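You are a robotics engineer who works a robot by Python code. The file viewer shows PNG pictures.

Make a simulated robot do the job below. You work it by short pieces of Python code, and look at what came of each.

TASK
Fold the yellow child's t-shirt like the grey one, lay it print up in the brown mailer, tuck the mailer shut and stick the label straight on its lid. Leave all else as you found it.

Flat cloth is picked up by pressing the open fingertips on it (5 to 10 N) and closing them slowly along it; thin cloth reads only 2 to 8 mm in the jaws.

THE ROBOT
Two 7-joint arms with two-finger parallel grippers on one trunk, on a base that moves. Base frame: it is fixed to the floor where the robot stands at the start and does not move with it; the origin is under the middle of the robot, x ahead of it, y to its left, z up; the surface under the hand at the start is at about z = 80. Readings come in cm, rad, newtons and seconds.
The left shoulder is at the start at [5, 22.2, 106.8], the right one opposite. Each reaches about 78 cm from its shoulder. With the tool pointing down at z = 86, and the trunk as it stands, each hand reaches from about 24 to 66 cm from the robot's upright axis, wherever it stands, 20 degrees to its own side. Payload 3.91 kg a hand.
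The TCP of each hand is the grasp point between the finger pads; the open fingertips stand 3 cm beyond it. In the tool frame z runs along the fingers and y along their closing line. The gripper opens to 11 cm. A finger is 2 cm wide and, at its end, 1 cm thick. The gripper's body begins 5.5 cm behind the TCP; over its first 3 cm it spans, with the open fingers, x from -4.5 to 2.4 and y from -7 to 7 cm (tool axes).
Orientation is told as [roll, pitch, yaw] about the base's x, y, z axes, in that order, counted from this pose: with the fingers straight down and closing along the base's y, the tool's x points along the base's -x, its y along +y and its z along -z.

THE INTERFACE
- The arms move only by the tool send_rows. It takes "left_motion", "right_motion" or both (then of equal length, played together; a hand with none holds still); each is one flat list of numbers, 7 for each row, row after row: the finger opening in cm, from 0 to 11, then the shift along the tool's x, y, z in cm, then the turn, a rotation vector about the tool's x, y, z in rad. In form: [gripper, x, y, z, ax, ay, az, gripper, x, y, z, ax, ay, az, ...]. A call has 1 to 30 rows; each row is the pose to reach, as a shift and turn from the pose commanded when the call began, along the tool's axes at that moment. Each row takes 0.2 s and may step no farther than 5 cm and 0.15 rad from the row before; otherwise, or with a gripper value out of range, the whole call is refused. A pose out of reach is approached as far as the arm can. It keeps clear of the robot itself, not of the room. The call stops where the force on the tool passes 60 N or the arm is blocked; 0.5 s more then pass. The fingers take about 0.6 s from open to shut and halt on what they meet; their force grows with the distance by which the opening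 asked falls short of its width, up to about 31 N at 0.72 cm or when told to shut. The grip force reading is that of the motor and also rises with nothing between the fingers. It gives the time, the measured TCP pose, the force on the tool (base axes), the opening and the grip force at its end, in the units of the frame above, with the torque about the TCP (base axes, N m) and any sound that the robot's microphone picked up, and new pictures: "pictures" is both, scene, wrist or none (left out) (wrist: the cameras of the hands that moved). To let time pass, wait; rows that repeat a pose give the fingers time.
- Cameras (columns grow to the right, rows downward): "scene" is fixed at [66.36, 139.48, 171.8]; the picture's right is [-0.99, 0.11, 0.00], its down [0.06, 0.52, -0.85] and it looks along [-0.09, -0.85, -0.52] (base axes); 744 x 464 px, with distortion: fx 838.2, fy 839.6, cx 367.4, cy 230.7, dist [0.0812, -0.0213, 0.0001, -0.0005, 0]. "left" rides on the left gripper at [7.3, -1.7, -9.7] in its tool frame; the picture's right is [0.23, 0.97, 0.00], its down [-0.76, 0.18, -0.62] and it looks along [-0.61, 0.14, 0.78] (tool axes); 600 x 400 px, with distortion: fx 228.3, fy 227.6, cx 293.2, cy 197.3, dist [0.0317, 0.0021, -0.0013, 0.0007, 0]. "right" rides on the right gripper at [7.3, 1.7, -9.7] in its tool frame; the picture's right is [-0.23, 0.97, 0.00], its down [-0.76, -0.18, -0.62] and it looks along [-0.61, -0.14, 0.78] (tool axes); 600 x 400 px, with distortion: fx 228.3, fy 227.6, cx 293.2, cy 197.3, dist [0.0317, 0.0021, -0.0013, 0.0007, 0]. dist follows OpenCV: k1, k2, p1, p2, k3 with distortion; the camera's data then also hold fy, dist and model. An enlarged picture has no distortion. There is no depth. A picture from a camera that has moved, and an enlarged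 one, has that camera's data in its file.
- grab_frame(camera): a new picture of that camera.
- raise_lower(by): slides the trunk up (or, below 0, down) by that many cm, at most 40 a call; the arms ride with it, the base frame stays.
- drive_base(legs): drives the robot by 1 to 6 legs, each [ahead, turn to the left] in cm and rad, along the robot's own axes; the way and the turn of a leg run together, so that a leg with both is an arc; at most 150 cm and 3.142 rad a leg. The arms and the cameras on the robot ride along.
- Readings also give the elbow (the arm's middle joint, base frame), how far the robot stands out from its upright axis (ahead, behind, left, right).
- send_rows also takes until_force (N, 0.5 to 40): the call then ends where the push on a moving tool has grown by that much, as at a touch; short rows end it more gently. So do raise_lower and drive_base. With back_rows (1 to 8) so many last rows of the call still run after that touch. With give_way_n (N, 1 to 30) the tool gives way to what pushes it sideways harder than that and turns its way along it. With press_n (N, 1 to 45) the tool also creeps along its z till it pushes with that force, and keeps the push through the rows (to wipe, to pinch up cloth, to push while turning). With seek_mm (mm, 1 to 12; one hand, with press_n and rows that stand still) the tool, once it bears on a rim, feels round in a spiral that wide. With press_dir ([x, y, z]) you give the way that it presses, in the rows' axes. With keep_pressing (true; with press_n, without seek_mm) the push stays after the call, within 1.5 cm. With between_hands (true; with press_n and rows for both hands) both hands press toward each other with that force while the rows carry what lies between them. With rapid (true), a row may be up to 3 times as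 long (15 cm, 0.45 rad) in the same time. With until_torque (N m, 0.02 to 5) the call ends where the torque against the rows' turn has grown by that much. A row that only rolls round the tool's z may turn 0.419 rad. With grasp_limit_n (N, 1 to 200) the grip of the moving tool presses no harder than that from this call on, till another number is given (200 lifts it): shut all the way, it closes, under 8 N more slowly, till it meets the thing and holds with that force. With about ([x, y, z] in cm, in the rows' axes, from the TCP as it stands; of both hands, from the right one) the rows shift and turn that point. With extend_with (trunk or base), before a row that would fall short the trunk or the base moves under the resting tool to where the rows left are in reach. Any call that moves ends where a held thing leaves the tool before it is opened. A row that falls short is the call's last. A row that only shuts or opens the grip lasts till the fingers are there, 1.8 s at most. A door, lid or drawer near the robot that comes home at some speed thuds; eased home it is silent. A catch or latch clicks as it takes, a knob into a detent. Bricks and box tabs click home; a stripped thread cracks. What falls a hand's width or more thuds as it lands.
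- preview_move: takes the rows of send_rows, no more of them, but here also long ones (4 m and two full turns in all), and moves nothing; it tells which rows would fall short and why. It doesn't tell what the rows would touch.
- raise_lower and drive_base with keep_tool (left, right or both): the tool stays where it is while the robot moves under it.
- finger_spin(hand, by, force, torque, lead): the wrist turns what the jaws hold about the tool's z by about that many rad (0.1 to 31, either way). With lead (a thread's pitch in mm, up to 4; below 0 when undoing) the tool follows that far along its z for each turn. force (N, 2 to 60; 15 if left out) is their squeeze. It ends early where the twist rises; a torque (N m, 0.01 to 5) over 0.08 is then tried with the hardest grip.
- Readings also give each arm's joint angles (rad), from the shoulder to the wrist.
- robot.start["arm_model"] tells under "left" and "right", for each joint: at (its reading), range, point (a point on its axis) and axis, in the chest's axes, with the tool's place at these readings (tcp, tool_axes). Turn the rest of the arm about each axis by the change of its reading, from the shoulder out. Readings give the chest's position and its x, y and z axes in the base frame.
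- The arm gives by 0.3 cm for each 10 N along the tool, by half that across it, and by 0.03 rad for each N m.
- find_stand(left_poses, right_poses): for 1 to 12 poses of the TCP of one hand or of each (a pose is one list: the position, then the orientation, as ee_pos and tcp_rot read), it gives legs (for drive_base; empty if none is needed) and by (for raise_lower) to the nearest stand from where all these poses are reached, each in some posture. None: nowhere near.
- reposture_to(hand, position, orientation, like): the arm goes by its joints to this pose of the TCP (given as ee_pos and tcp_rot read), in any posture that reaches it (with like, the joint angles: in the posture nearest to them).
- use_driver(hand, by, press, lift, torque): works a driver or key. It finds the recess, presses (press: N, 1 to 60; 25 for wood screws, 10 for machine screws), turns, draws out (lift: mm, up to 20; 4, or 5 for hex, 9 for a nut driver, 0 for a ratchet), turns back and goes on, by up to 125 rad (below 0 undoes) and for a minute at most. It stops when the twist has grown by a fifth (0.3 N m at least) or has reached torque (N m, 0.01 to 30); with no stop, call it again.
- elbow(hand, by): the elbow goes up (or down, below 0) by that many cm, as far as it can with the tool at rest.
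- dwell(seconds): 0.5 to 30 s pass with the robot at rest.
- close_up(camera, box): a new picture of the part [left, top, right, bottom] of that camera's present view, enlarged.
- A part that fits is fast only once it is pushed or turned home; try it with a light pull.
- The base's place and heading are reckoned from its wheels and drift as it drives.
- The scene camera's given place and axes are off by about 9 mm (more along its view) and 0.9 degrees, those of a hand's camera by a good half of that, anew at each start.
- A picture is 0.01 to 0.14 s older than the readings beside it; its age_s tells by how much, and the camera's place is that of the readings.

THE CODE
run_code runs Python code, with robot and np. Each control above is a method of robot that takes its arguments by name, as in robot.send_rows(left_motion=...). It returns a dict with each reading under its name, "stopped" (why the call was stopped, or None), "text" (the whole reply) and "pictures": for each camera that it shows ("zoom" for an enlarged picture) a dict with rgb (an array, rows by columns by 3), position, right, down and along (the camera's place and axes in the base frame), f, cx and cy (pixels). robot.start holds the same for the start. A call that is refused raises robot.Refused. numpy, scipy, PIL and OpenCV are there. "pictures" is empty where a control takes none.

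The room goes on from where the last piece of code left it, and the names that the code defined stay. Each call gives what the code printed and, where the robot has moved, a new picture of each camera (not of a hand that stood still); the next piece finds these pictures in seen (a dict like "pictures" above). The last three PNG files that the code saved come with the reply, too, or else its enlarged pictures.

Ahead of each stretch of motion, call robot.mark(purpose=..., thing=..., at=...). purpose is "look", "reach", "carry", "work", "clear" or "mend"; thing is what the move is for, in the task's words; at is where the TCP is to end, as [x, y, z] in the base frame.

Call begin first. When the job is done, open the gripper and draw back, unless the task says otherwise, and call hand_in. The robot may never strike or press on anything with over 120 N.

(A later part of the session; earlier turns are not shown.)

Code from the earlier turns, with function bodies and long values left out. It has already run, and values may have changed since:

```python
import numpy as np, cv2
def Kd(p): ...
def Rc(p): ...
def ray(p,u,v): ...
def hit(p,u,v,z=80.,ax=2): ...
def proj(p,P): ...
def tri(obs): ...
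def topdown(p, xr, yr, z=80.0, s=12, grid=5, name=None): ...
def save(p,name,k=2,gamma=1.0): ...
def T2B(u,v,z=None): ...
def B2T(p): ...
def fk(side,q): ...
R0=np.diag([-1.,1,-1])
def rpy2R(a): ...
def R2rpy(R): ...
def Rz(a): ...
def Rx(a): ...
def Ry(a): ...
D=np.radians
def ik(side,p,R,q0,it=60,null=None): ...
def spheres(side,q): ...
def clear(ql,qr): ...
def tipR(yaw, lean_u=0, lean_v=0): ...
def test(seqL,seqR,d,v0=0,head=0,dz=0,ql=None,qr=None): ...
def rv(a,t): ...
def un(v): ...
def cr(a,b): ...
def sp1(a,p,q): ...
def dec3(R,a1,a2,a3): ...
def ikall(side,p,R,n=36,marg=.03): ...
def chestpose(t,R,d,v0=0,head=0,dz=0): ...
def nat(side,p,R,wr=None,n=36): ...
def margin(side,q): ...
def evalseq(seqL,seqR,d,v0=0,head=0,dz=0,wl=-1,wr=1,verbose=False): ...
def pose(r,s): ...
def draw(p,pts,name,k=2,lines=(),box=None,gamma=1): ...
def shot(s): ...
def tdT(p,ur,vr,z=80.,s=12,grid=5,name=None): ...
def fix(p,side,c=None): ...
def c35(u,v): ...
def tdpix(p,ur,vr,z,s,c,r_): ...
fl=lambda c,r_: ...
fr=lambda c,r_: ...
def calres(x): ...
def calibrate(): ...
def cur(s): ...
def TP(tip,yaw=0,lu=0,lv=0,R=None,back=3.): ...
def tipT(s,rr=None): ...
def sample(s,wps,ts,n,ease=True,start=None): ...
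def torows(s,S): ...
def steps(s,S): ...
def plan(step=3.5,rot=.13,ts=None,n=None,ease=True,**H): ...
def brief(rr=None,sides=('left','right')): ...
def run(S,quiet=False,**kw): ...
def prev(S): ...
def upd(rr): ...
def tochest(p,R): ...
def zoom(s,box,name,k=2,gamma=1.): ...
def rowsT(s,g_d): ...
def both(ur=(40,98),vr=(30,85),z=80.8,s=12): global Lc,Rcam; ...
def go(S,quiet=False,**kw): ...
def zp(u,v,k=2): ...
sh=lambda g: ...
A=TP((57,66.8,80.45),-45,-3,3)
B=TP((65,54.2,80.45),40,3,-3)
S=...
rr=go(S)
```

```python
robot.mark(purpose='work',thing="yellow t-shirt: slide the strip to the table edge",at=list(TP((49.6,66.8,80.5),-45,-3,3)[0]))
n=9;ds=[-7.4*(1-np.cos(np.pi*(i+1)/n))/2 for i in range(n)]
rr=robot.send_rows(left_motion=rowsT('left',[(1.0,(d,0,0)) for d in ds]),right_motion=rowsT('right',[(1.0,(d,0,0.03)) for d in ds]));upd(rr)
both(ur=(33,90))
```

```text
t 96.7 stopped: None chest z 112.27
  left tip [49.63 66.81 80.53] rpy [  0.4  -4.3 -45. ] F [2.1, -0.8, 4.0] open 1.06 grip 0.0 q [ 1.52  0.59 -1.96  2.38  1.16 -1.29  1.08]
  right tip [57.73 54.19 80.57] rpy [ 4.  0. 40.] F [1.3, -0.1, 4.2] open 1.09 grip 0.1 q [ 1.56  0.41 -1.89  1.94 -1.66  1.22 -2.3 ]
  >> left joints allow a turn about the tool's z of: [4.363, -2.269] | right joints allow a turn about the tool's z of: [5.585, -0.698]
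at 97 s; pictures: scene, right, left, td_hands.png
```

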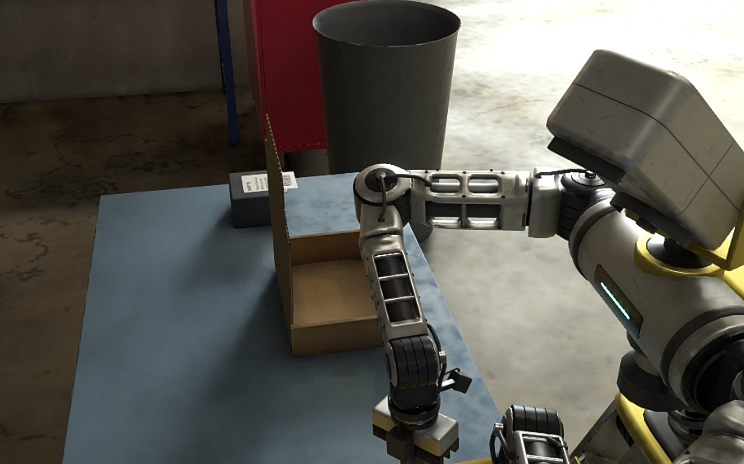

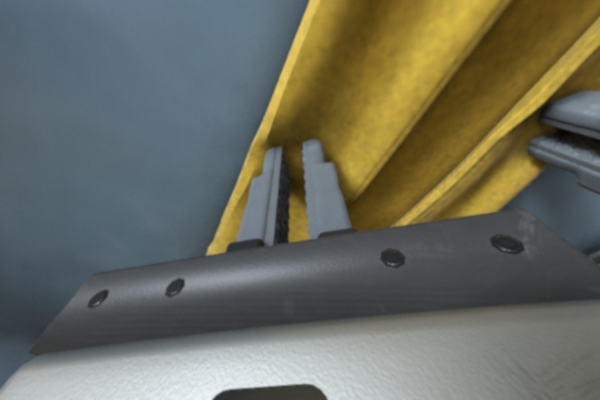

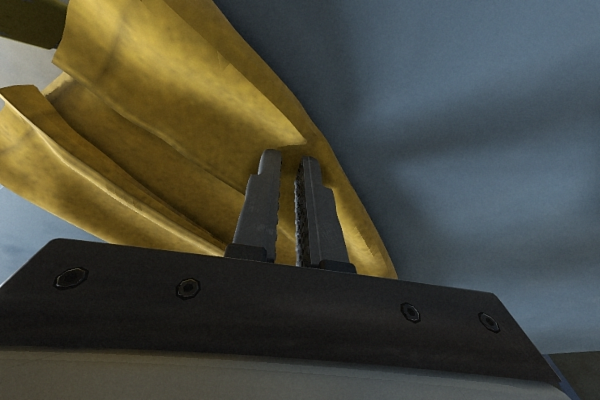

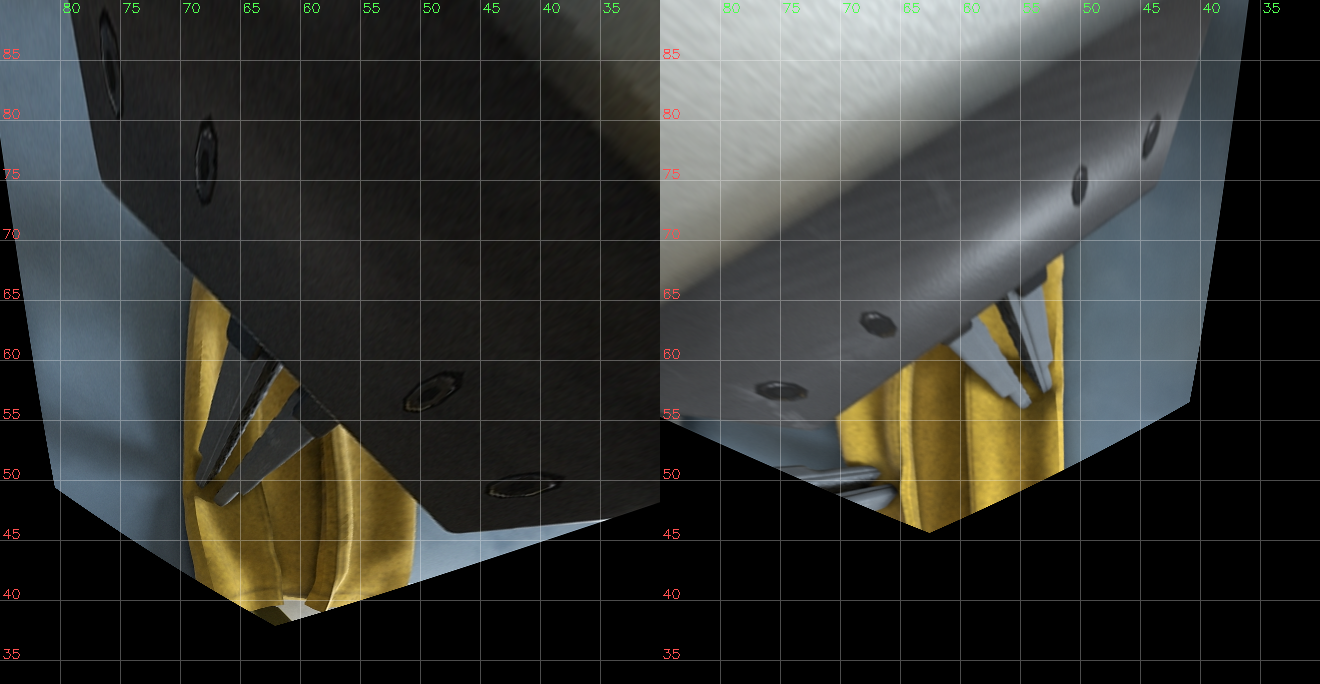

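```python
A=TP((79.5,66,87),-90,0,13);B=TP((79,52.8,87),-90,0,-13)
robot.mark(purpose='reach',thing="yellow t-shirt, shoulders",at=list(A[0]))
S=plan(left=[(TP((51,68,86),-50,-2,6),1.5),(TP((66,70,91),-72,0,12),3),(A,3.2)],right=[(TP((59.5,52.5,86),25,2,-6),1.5),(TP((71,49,91),-38,0,-12),3),(B,3.2)],ts=[.2,.6,1],step=3.5,rot=.145)
print(len(S['left']));rr=go(S)
if rr: both(ur=(45,95),vr=(35,85),s=13)
```

```text
27
t 102.8 stopped: None chest z 112.31
  left tip [79.46 66.11 86.75] rpy [ -0.4 -13.3 -89.7] F [1.5, 1.5, 0.6] open 3.23 grip 0.1 q [ 1.54  0.36 -1.67  1.09  1.78 -1.31 -0.87]
  right tip [78.98 52.73 86.8 ] rpy [ -0.5  12.9 -90. ] F [-0.9, 0.8, 1.7] open 3.26 grip 0.1 q [ 1.61  0.28 -1.79  1.07 -1.26  1.25 -0.84]
  >> left joints allow a turn about the tool's z of: [2.094, -4.189] | right joints allow a turn about the tool's z of: [4.014, -2.094]
at 103 s; pictures: scene, right, left, td_hands.png
```

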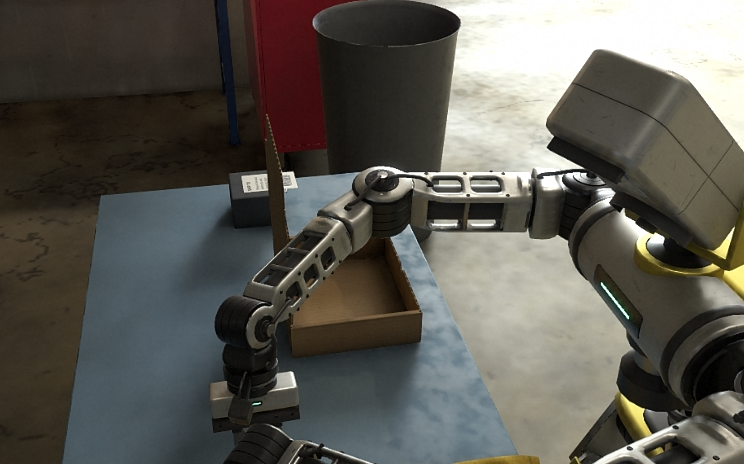

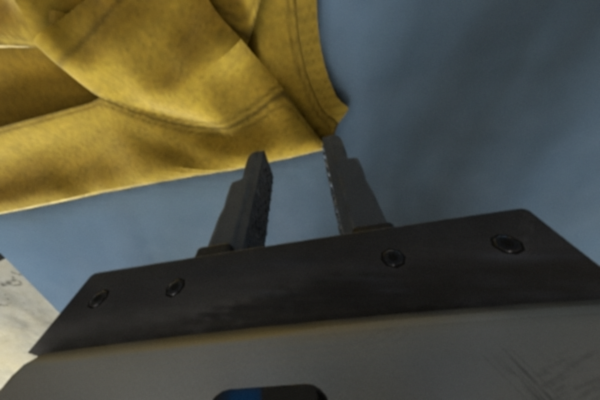

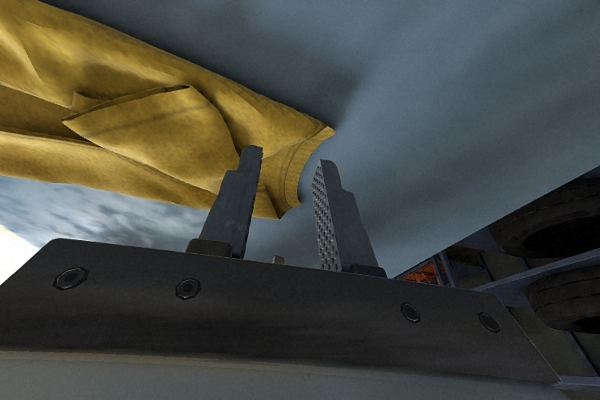

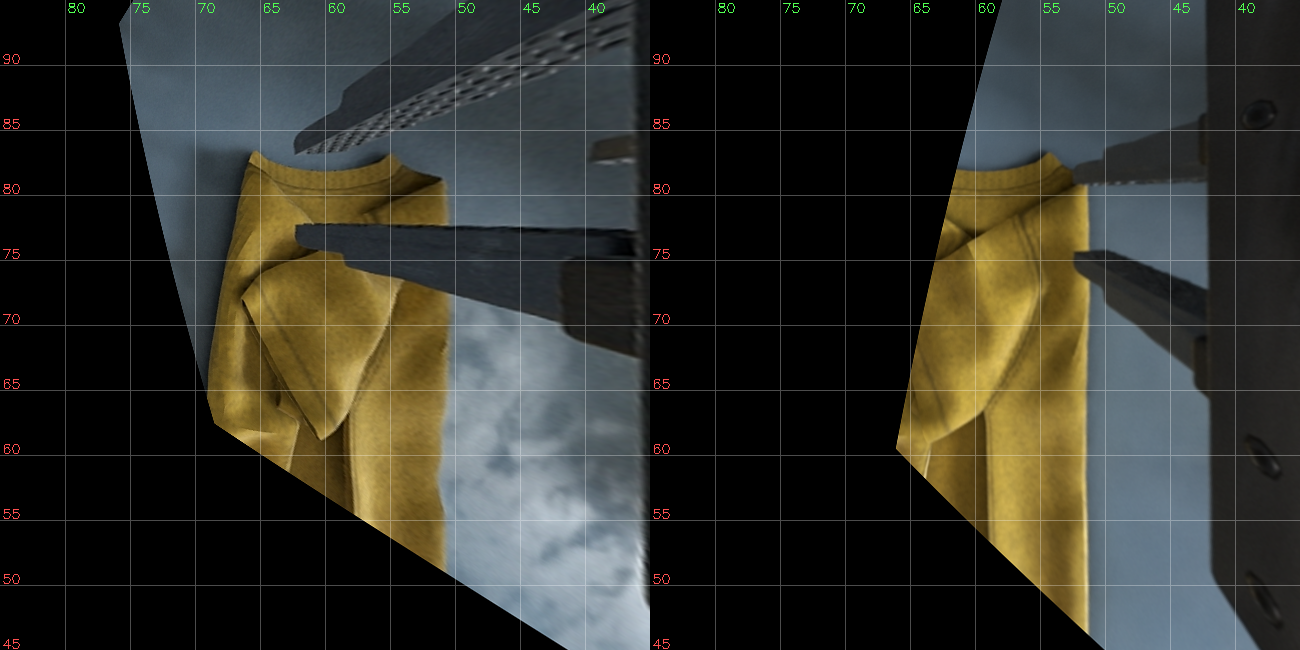

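```python
A=TP((81.0,64.9,80.35),-90,3,8);B=TP((79.7,52.7,80.45),-90,3,-13)
robot.mark(purpose='reach',thing="yellow t-shirt, shoulders",at=list(A[0]))
S=plan(left=[(TP((80.9,65.1,82.5),-90,3,9),3.2),(A,3.2)],right=[(TP((79.6,52.7,82.5),-90,3,-13),3.2),(B,3.2)],ts=[.55,1],step=1.3);rr=go(S)
if rr: _=zoom('left',(180,70,390,210),'z1.png',1.5,.7);_=zoom('right',(190,70,400,210),'z2.png',1.5,.6)
```

```text
t 105.0 stopped: None chest z 112.31
  left tip [81.03 64.95 80.49] rpy [ -3.   -7.8 -89.6] F [1.7, 1.0, 4.0] open 3.23 grip 0.4 q [ 1.43  0.13 -1.7   0.73  1.73 -1.34 -1.  ]
  right tip [79.65 52.75 80.57] rpy [ -3.1  13.  -90.9] F [0.2, -0.7, 4.6] open 3.2 grip 0.3 q [ 1.47  0.19 -1.8   0.87 -1.26  1.22 -0.95]
  >> left joints allow a turn about the tool's z of: [1.92, -4.014] | right joints allow a turn about the tool's z of: [4.014, -1.92]
at 105 s; pictures: scene, right, left, z1.png, z2.png
```

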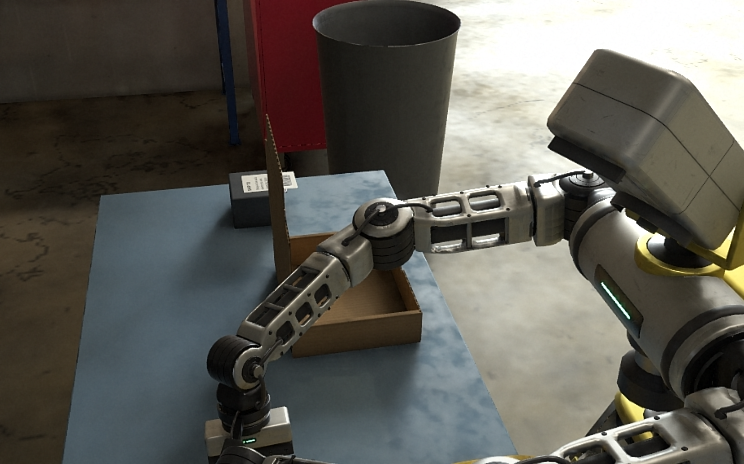

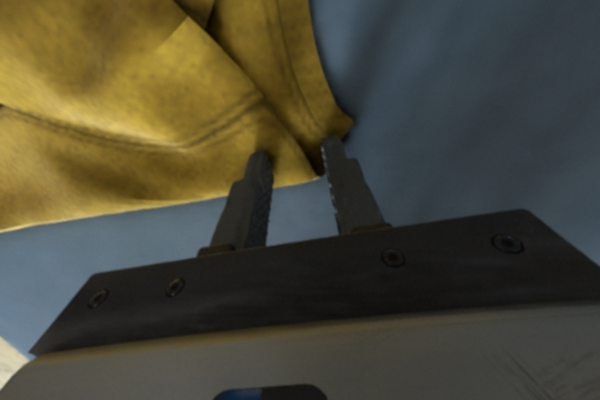

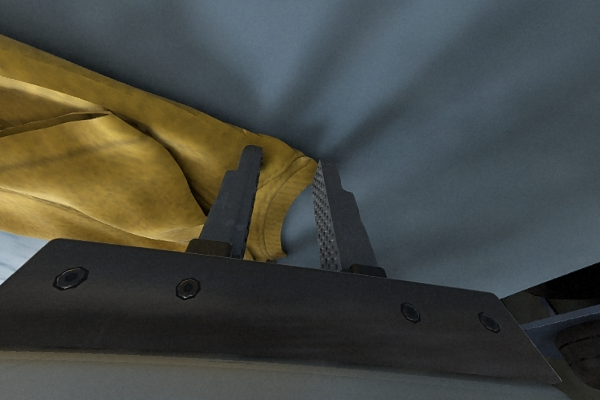

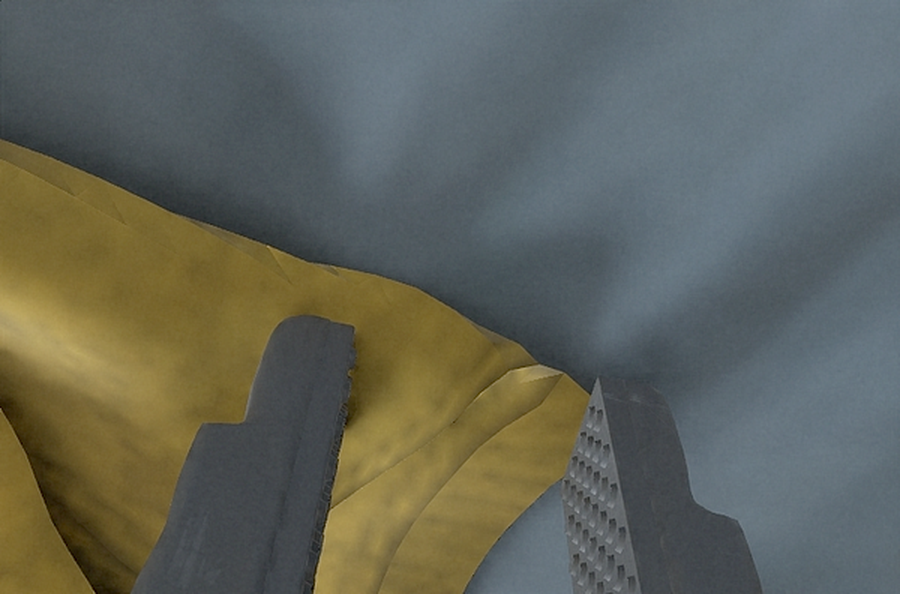

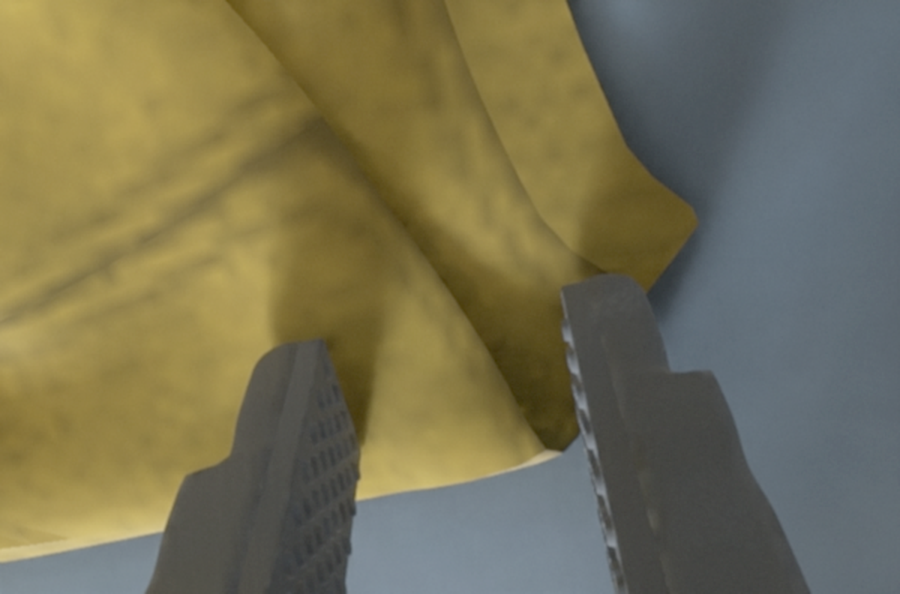

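```python
robot.mark(purpose='work',thing="yellow t-shirt: pinch up both shoulders",at=list(TP((79.7,64.9,80.4),-90,3,8)[0]))
gs=[2.8,2.4,2.0,1.6,1.2,0.,0.,0.]
sh=lambda g:(3.2-max(g,.6))/2
rr=robot.send_rows(left_motion=rowsT('left',[(g,(-sh(g),0,-.07)) for g in gs]),right_motion=rowsT('right',[(g,(-sh(g),0,-.07)) for g in gs]));upd(rr)
_=zoom('left',(180,70,390,210),'z1.png',1.5,.7);_=zoom('right',(190,70,400,210),'z2.png',1.5,.6)
```

```text
t 106.9 stopped: None chest z 112.33
  left tip [79.82 64.87 80.44] rpy [ -2.8  -7.9 -89.9] F [2.8, 1.3, 4.0] open 0.38 grip 8.5 q [ 1.45  0.19 -1.74  0.85  1.76 -1.3  -0.94]
  right tip [78.47 52.85 80.63] rpy [ -2.7  13.  -90.7] F [0.0, 0.8, 5.8] open 0.32 grip 31.1 q [ 1.48  0.24 -1.81  0.98 -1.28  1.2  -0.89]
  >> left joints allow a turn about the tool's z of: [2.094, -4.014] | right joints allow a turn about the tool's z of: [4.014, -2.094]
at 107 s; pictures: scene, right, left, z1.png, z2.png
```

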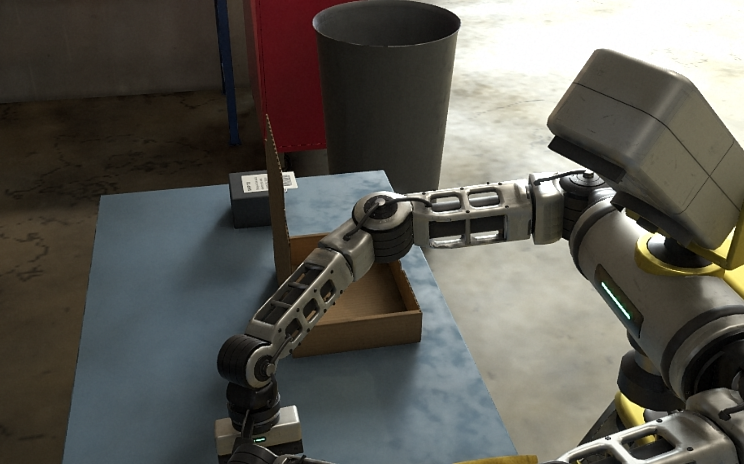

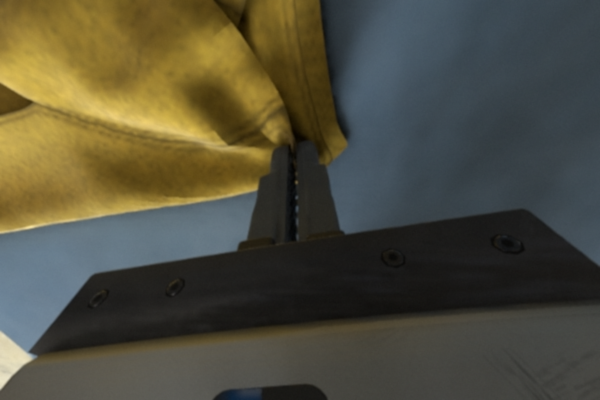

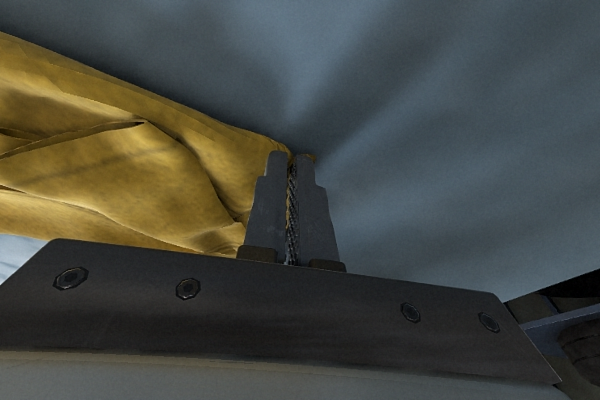

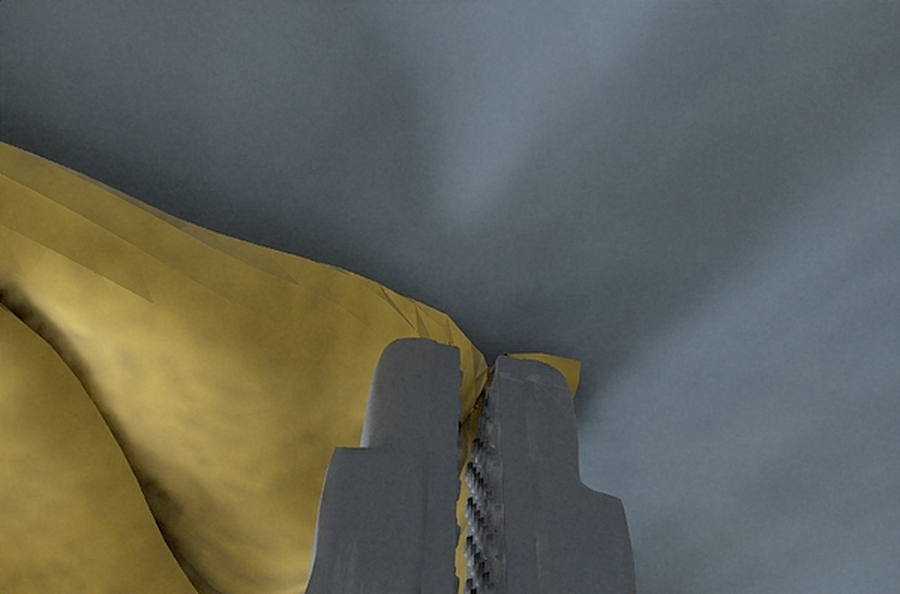

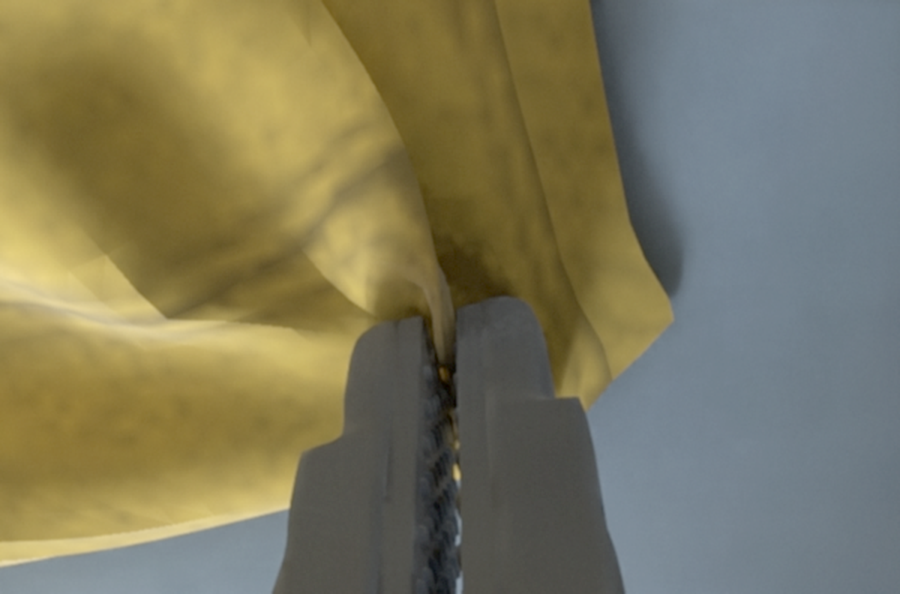

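```python
robot.mark(purpose='work',thing="yellow t-shirt: fold it in half",at=list(TP((61,64.9,99),-90,-10,10)[0]))
S=plan(left=[(TP((78.5,64.9,84),-90,4,9),0),(TP((74,64.9,90.5),-90,6,10),0)],right=[(TP((77.2,52.8,84),-90,4,-13),0),(TP((73,52.8,90),-90,6,-13),0)],ts=[.35,1],step=1.8);rr=go(S)
if rr: _=zoom('left',(120,30,450,250),'z1.png',1.5,.7);_=zoom('right',(120,20,450,240),'z2.png',1.5,.6)
```

```text
t 109.2 stopped: None chest z 112.31
  left tip [73.97 64.87 90.37] rpy [ -6.3 -10.1 -88.8] F [2.4, -0.2, -0.7] open 0.35 grip 9.1 q [ 1.63  0.39 -1.68  1.28  1.84 -1.44 -0.7 ]
  right tip [72.92 52.68 89.74] rpy [ -6.2  12.9 -91.4] F [2.5, -0.8, -1.3] open 0.32 grip 30.8 q [ 1.68  0.39 -1.79  1.34 -1.2   1.31 -0.68]
  >> left joints allow a turn about the tool's z of: [2.269, -4.014] | right joints allow a turn about the tool's z of: [4.014, -2.269]
at 109 s; pictures: scene, right, left, z1.png, z2.png
```

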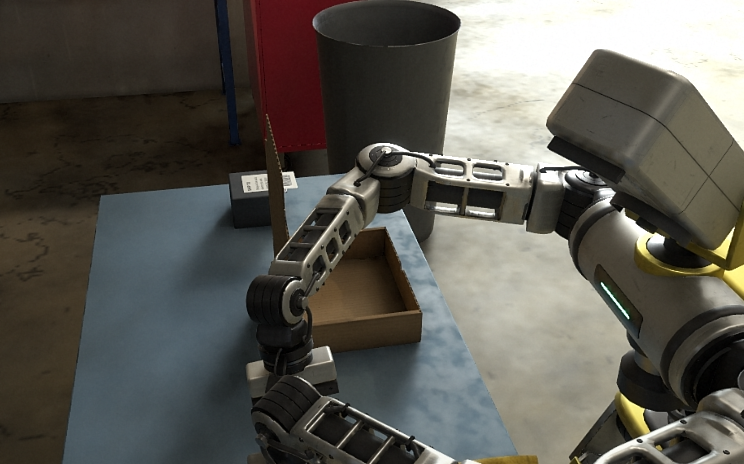

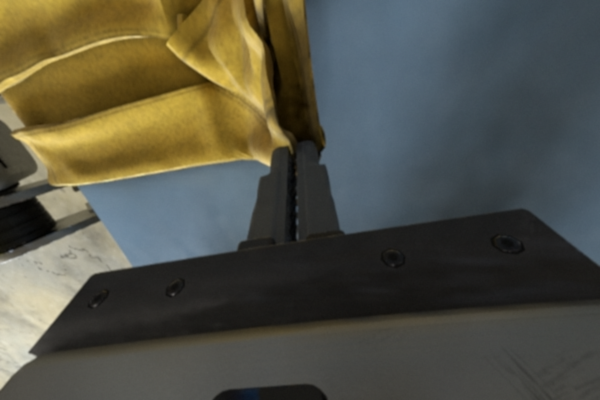

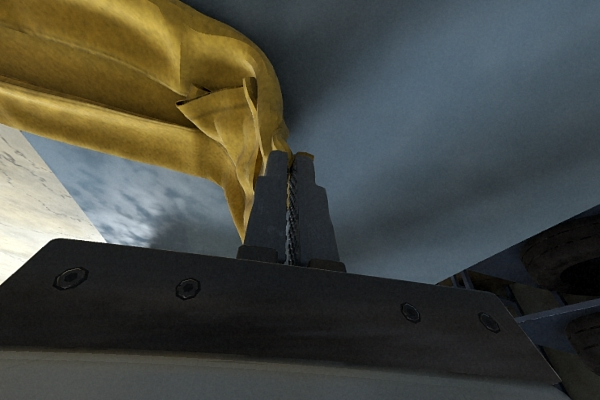

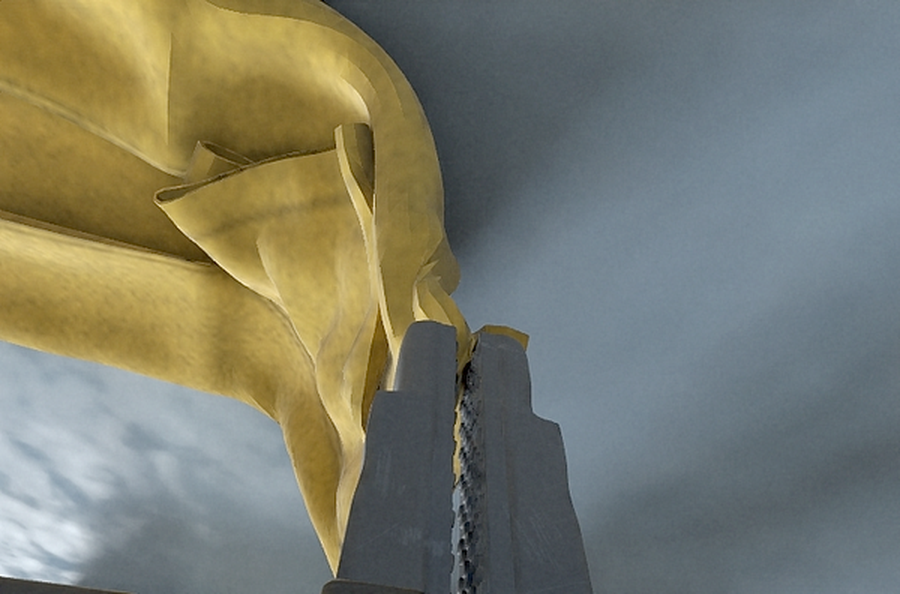

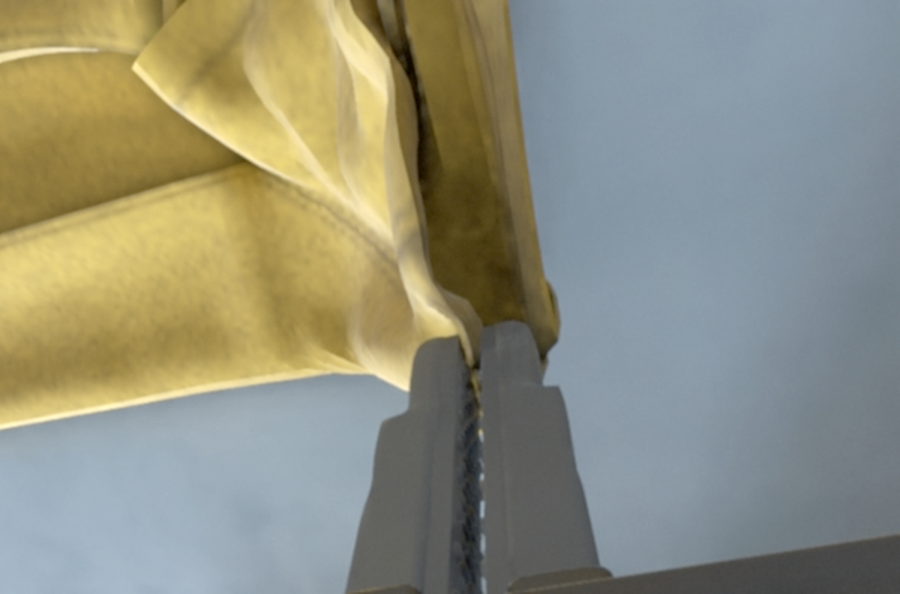

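```python
def Rh(pitch,fan,yaw=-90):
    "hand leaned 'fan' towards +v, then pitched by 'pitch' about v (negative: towards the robot)"
    return Ry(D(pitch))@Rx(-D(fan))@Rz(D(yaw))@R0
def chk(Lp,Rp,ru,rv_,head=0,cz=112.3,wl=-1,wr=1,allb=False):
    out=[];qs=[]
    for s,(t,R),w in(('left',Lp,wl),('right',Rp,wr)):
        M=Rz(-D(head));p=M@(np.array(t,float)-3*R[:,2]-[ru,rv_,cz]);Q=ikall(s,p,M@R,48) if allb else nat(s,p,M@R,w,48)
        if len(Q)==0: out.append(s+' none');continue
        q=Q[margin(s,Q).argmax()];qs.append(q);pts=fk(s,q)[2];out.append(f"{s[0]} n{len(Q)} m{margin(s,q):.2f} q{q.round(1)} el{pts[3].round(0)} wr{pts[5].round(0)}")
    print('  ',' | '.join(out),'clear %.1f'%clear(*qs) if len(qs)==2 else '')
for ru in (0,-5,-10):
  for cz in (112.3,104):
    print(ru,cz)
    chk(((60,65,99.5),Rh(-30,10)),((60,52.7,99),Rh(-30,-13)),ru,57.9,cz=cz)
    chk(((40.3,65,83),Rh(-70,10)),((41.5,52.7,83),Rh(-70,-13)),ru,57.9,cz=cz)
    chk(((40.3,66.5,81),Rh(-85,35)),((40.3,53.5,81),Rh(-85,10)),ru,57.9,cz=cz)
```

```text
0 112.3
   l n16 m0.83 q[ 1.8  0.5 -1.6  1.5  1.4 -1.2 -0.6] el[32. 34.  5.] wr[49. 11.  6.] | r n15 m0.86 q[ 1.7  0.5 -1.6  1.5 -1.8  1.1 -0.6] el[ 32. -33.   4.] wr[ 49. -10.   5.] clear 3.8
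   l n10 m0.26 q[ 0.3  0.7 -1.3  2.3 -0.7 -1.3 -0.2] el[ 14.  39. -23.] wr[ 20.  11. -22.] | r n8 m0.31 q[ 0.6  0.7 -1.6  2.2  2.6  1.3  0. ] el[ 20. -39. -20.] wr[ 21. -10. -22.] clear 3.7
   l n6 m0.49 q[ 0.5  1.  -1.5  2.  -1.4 -0.7  0.6] el[ 14.  45. -17.] wr[ 22.  21. -30.] | r n5 m0.38 q[ 0.3  0.3 -1.5  1.8  2.   1.6 -0. ] el[ 15. -29. -27.] wr[ 19.  -1. -29.] clear 3.4
0 104
   l n15 m0.77 q[ 2.   0.4 -1.8  1.4  1.7 -1.2 -0.6] el[30. 33. 12.] wr[49. 11. 14.] | r n15 m0.82 q[ 1.9  0.4 -1.7  1.4 -1.5  1.2 -0.6] el[ 31. -32.  10.] wr[ 49. -10.  14.] clear 3.8
   l n13 m0.05 q[ 1.7  0.4 -2.4  2.5 -0.  -1.8  0.7] el[33. 31.  2.] wr[ 20.  11. -14.] | r n5 m0.10 q[ 0.6  0.6 -1.3  2.4  2.8  1.5 -0.2] el[ 20. -38. -20.] wr[ 21. -10. -14.] clear 3.7
   l n6 m0.21 q[ 0.5  1.1 -1.4  2.3 -1.  -0.7  0.3] el[ 13.  47. -14.] wr[ 22.  21. -21.] | r n4 m0.32 q[ 0.4  0.3 -1.4  2.1  2.1  1.7 -0.3] el[ 16. -29. -27.] wr[ 19.  -1. -21.] clear 3.4
-5 112.3
   l n16 m0.76 q[ 1.7  0.4 -1.6  1.2  1.4 -1.1 -0.7] el[33. 31.  4.] wr[54. 11.  6.] | r n15 m0.74 q[ 1.7  0.3 -1.6  1.2 -1.7  1.1 -0.7] el[ 34. -30.   3.] wr[ 54. -10.   5.] clear 3.8
   l n11 m0.38 q[ 0.4  0.6 -1.2  2.1 -0.6 -1.2 -0.2] el[ 16.  38. -23.] wr[ 25.  11. -22.] | r n8 m0.24 q[ 0.4  0.6 -1.1  2.1  2.6  1.1 -0.3] el[ 15. -37. -24.] wr[ 26. -10. -22.] clear 3.7
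   l n8 m0.61 q[ 0.4  0.9 -1.3  1.9 -1.4 -0.5  0.6] el[ 13.  44. -19.] wr[ 27.  21. -30.] | r n8 m0.51 q[ 0.4  0.3 -1.3  1.7  2.1  1.5 -0. ] el[ 16. -28. -27.] wr[ 24.  -1. -29.] clear 3.4
-5 104
   l n15 m0.71 q[ 1.9  0.3 -1.7  1.1  1.6 -1.2 -0.8] el[33. 29.  9.] wr[54. 11. 14.] | r n15 m0.69 q[ 1.8  0.3 -1.6  1.1 -1.6  1.2 -0.8] el[ 33. -29.   8.] wr[ 54. -10.  14.] clear 3.8
   l n13 m0.18 q[ 1.7  0.4 -2.3  2.3 -0.  -1.6  0.7] el[33. 33.  3.] wr[ 25.  11. -14.] | r n1 m0.03 q[ 0.4  0.5 -1.   2.3  2.8  1.2 -0.6] el[ 16. -35. -24.] wr[ 26. -10. -14.] clear 3.7
   l n7 m0.35 q[ 0.4  1.  -1.1  2.2 -0.9 -0.5  0.2] el[ 13.  46. -16.] wr[ 27.  21. -21.] | r n7 m0.45 q[ 0.4  0.3 -1.2  2.   2.1  1.6 -0.3] el[ 17. -28. -27.] wr[ 24.  -1. -21.] clear 3.4
-10 112.3
   l n16 m0.58 q[ 1.7  0.2 -1.6  0.8  1.5 -1.1 -1. ] el[34. 26.  4.] wr[59. 11.  6.] | r n15 m0.56 q[ 1.7  0.2 -1.6  0.8 -1.6  1.1 -1. ] el[ 35. -25.   3.] wr[ 59. -10.   5.] clear 3.8
   l n12 m0.51 q[ 0.4  0.5 -1.   2.  -0.5 -1.  -0.3] el[ 16.  36. -24.] wr[ 30.  11. -22.] | r n8 m0.14 q[ 0.4  0.5 -1.   1.9  2.7  1.  -0.4] el[ 17. -35. -24.] wr[ 31. -10. -22.] clear 3.7
   l n9 m0.75 q[ 0.4  0.8 -1.1  1.8 -1.5 -0.3  0.7] el[ 14.  42. -21.] wr[ 32.  21. -30.] | r n9 m0.62 q[ 0.4  0.2 -1.2  1.6  2.1  1.4 -0. ] el[ 17. -27. -27.] wr[ 29.  -1. -29.] clear 3.4
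-10 104
   l n15 m0.50 q[ 1.8  0.1 -1.5  0.6  1.6 -1.3 -1.1] el[34. 23.  7.] wr[59. 11. 14.] | r n15 m0.48 q[ 1.8  0.1 -1.6  0.6 -1.5  1.2 -1.1] el[ 34. -22.   7.] wr[ 59. -10.  14.] clear 3.8
   l n14 m0.33 q[ 0.4  0.4 -0.8  2.2 -0.3 -1.2 -0.7] el[ 16.  33. -25.] wr[ 30.  11. -14.] | right none 
   l n9 m0.50 q[ 0.4  0.8 -0.9  2.  -0.7 -0.3 -0.1] el[ 14.  43. -19.] wr[ 32.  21. -21.] | r n11 m0.59 q[ 0.4  0.2 -1.1  1.9  2.2  1.4 -0.3] el[ 18. -27. -26.] wr[ 29.  -1. -21.] clear 3.4
at 109 s; pictures: none, as the robot has not moved
```

```python
def rng(s,t,R,ru,rv_,cz,head=0):
    M=Rz(-D(head));p=M@(np.array(t,float)-3*R[:,2]-[ru,rv_,cz]);Q=nat(s,p,M@R,-1 if s=='left' else 1,72)
    if len(Q) and s=='right': Q=Q[Q[:,4]<0.5]
    if len(Q)==0: return 'none'
    q=Q[margin(s,Q).argmax()];return f"n{len(Q)} m{margin(s,q):.2f} q{q.round(1)}"
for ru in (4,0,-5):
  for cz in (112.3,120):
    print(ru,cz)
    for pit in (-45,-55,-65):
        print('   ',pit,'fold R',rng('right',(41.5,52.7,83),Rh(pit,-13),ru,57.9,cz),'| regrip R',rng('right',(40.3,53.5,81),Rh(pit,8),ru,57.9,cz),'| L',rng('left',(40.3,66.5,81),Rh(pit,32),ru,57.9,cz))
```

```text
4 112.3
    -45 fold R none | regrip R n15 m0.33 q[ 1.6  0.  -2.2  2.2 -2.4  1.7  0.9] | L n11 m0.14 q[ 0.3  1.  -1.1  2.4  0.2 -0.8 -0.4]
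    -55 fold R none | regrip R n9 m0.19 q[ 1.6 -0.1 -2.4  2.2 -2.5  1.8  1.1] | L n10 m0.16 q[ 0.3  1.  -1.2  2.4 -0.3 -0.7 -0.1]
    -65 fold R none | regrip R n3 m0.08 q[ 1.6 -0.3 -2.5  2.1 -2.5  1.9  1.2] | L n9 m0.21 q[ 0.4  1.  -1.4  2.3 -0.7 -0.7  0.1]
4 120
    -45 fold R none | regrip R n8 m0.23 q[ 1.4  0.  -2.3  2.  -2.6  1.6  0.9] | L n10 m0.37 q[ 0.4  1.  -1.3  2.1 -0.1 -0.6 -0.1]
    -55 fold R none | regrip R n4 m0.12 q[ 1.3 -0.1 -2.4  1.9 -2.7  1.8  1. ] | L n9 m0.41 q[ 0.4  1.  -1.4  2.1 -0.6 -0.6  0.2]
    -65 fold R none | regrip R n1 m0.03 q[ 1.3 -0.2 -2.5  1.9 -2.8  1.9  1.1] | L n9 m0.48 q[ 0.4  0.9 -1.5  2.  -1.  -0.7  0.5]
0 112.3
    -45 fold R n3 m0.03 q[ 1.8  0.3 -2.4  2.3 -2.8  1.1  0.9] | regrip R n16 m0.36 q[ 1.5  0.1 -2.2  2.1 -2.5  1.6  0.7] | L n12 m0.25 q[ 0.3  0.9 -0.9  2.3  0.4 -0.8 -0.6]
    -55 fold R none | regrip R n10 m0.25 q[ 1.6 -0.  -2.3  2.1 -2.6  1.7  0.9] | L n11 m0.26 q[ 0.3  1.  -1.   2.3 -0.  -0.6 -0.3]
    -65 fold R none | regrip R n6 m0.15 q[ 1.5 -0.1 -2.4  2.  -2.7  1.9  1. ] | L n11 m0.30 q[ 0.3  1.  -1.2  2.2 -0.5 -0.6 -0. ]
0 120
    -45 fold R none | regrip R n8 m0.23 q[ 1.4  0.1 -2.3  1.9 -2.6  1.5  0.7] | L n12 m0.47 q[ 0.3  0.9 -1.1  2.   0.1 -0.5 -0.4]
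    -55 fold R none | regrip R n4 m0.11 q[ 1.4 -0.1 -2.5  1.9 -2.7  1.6  1. ] | L n11 m0.50 q[ 0.4  0.9 -1.3  2.  -0.4 -0.5  0. ]
    -65 fold R none | regrip R none | L n11 m0.56 q[ 0.4  0.9 -1.4  1.9 -0.9 -0.5  0.4]
-5 112.3
    -45 fold R n12 m0.08 q[ 1.7  0.4 -2.3  2.1 -2.8  1.   0.6] | regrip R n15 m0.39 q[ 1.6  0.1 -2.2  2.  -2.5  1.5  0.6] | L n14 m0.41 q[ 0.4  0.8 -0.8  2.1  0.6 -0.8 -0.8]
    -55 fold R none | regrip R n10 m0.24 q[ 1.6  0.1 -2.3  2.  -2.6  1.6  0.8] | L n13 m0.41 q[ 0.3  0.8 -0.9  2.1  0.2 -0.6 -0.6]
    -65 fold R none | regrip R n5 m0.13 q[ 1.6 -0.1 -2.4  1.9 -2.7  1.7  1. ] | L n13 m0.44 q[ 0.3  0.9 -1.   2.1 -0.2 -0.5 -0.3]
-5 120
    -45 fold R none | regrip R n10 m0.26 q[ 1.5  0.1 -2.3  1.8 -2.6  1.4  0.7] | L n14 m0.62 q[ 0.4  0.8 -1.   1.9  0.4 -0.5 -0.7]
    -55 fold R none | regrip R n5 m0.14 q[ 1.4 -0.  -2.4  1.8 -2.7  1.5  0.8] | L n13 m0.64 q[ 0.4  0.8 -1.1  1.9 -0.1 -0.4 -0.3]
    -65 fold R none | regrip R n1 m0.03 q[ 1.4 -0.1 -2.5  1.7 -2.8  1.7  1. ] | L n12 m0.69 q[ 0.4  0.8 -1.2  1.8 -0.8 -0.4  0.2]
at 109 s; pictures: none, as the robot has not moved
```

```python
def TPh(tip,pitch,fan): return TP(tip,R=Rh(pitch,fan))
A=TPh((60,64.9,100.3),-28,14);B=TPh((60,52.8,99.3),-28,-9)
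robot.mark(purpose='work',thing="yellow t-shirt: fold it in half",at=list(A[0]))
S=plan(left=[(TPh((67.5,64.9,96.8),-8,12),0),(A,0)],right=[(TPh((67,52.8,96),-8,-11),0),(B,0)],step=2.2);rr=go(S)
if rr:
    rr=robot.drive_base(legs=[[-26,0]],keep_tool='both');upd(rr);print(rr['robot x, y, heading'],B2T(rr['chest position']))
```

```text
t 111.9 stopped: None chest z 112.27
  left tip [ 59.97  64.85 100.23] rpy [ 28.6 -12.3 -96.5] F [1.5, -1.4, 2.4] open 0.35 grip 8.6 q [ 1.94  0.75 -1.63  2.41  1.38 -1.3   0.1 ]
  right tip [60.09 52.84 99.35] rpy [ 27.9   8.2 -85.8] F [-0.2, 0.4, 0.5] open 0.29 grip 31.1 q [ 2.1   0.57 -1.8   2.35 -1.72  1.24  0.22]
  >> left joints allow a turn about the tool's z of: [3.142, -2.967] | right joints allow a turn about the tool's z of: [2.793, -3.142]
t 117.7 stopped: None chest z 112.32
  left tip [ 60.19  64.99 100.28] rpy [ 28.9 -12.3 -96.5] F [-0.2, -1.7, 1.1] open 0.35 grip 8.4 q [ 1.75  0.43 -1.64  1.3   1.51 -1.12 -0.72]
  right tip [60.28 53.06 99.33] rpy [ 28.2   8.  -85.6] F [-0.9, -1.6, -0.4] open 0.29 grip 31.2 q [ 1.84  0.32 -1.8   1.25 -1.58  1.09 -0.64]
[-7.29, 57.0, 0.097] [ -2.44390286  57.88641757 112.32      ]
at 118 s; pictures: scene, right, left
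```

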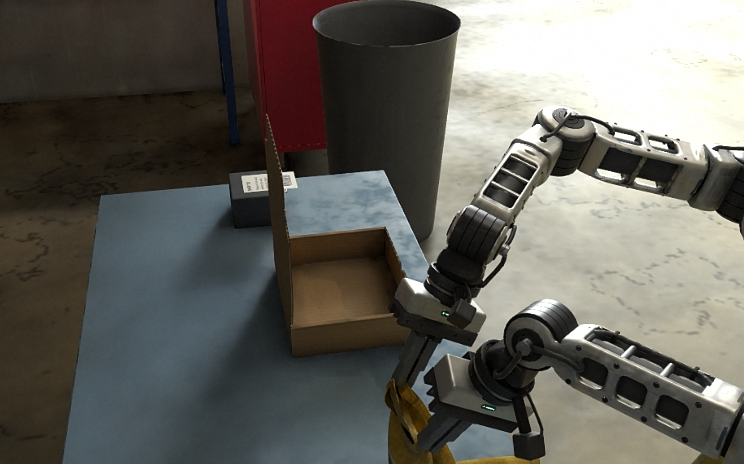

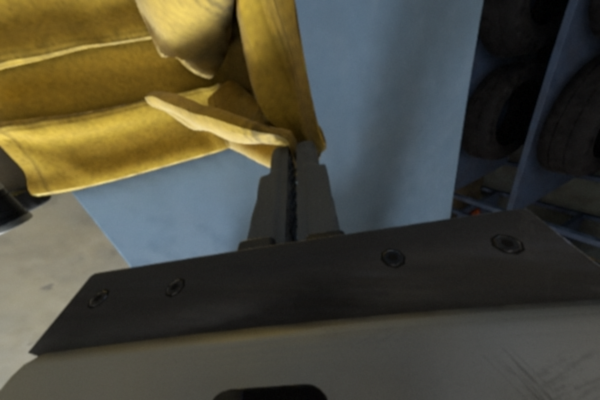

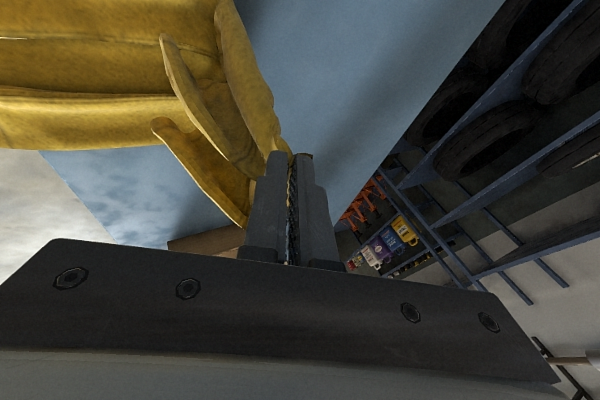

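```python
both(ur=(30,75),vr=(40,85),z=80.5,s=13)
_=zoom('left',(0,0,360,240),'z1.png',2,.75);_=zoom('right',(0,0,360,240),'z2.png',2,.8)
print(B2T(Lc['position']),B2T(Rcam['position']))
```

```text
[ 53.82837576  75.09224969 108.81      ] [ 55.35348086  58.3202774  112.28      ]
at 119 s; pictures: td_hands.png, z1.png, z2.png
```

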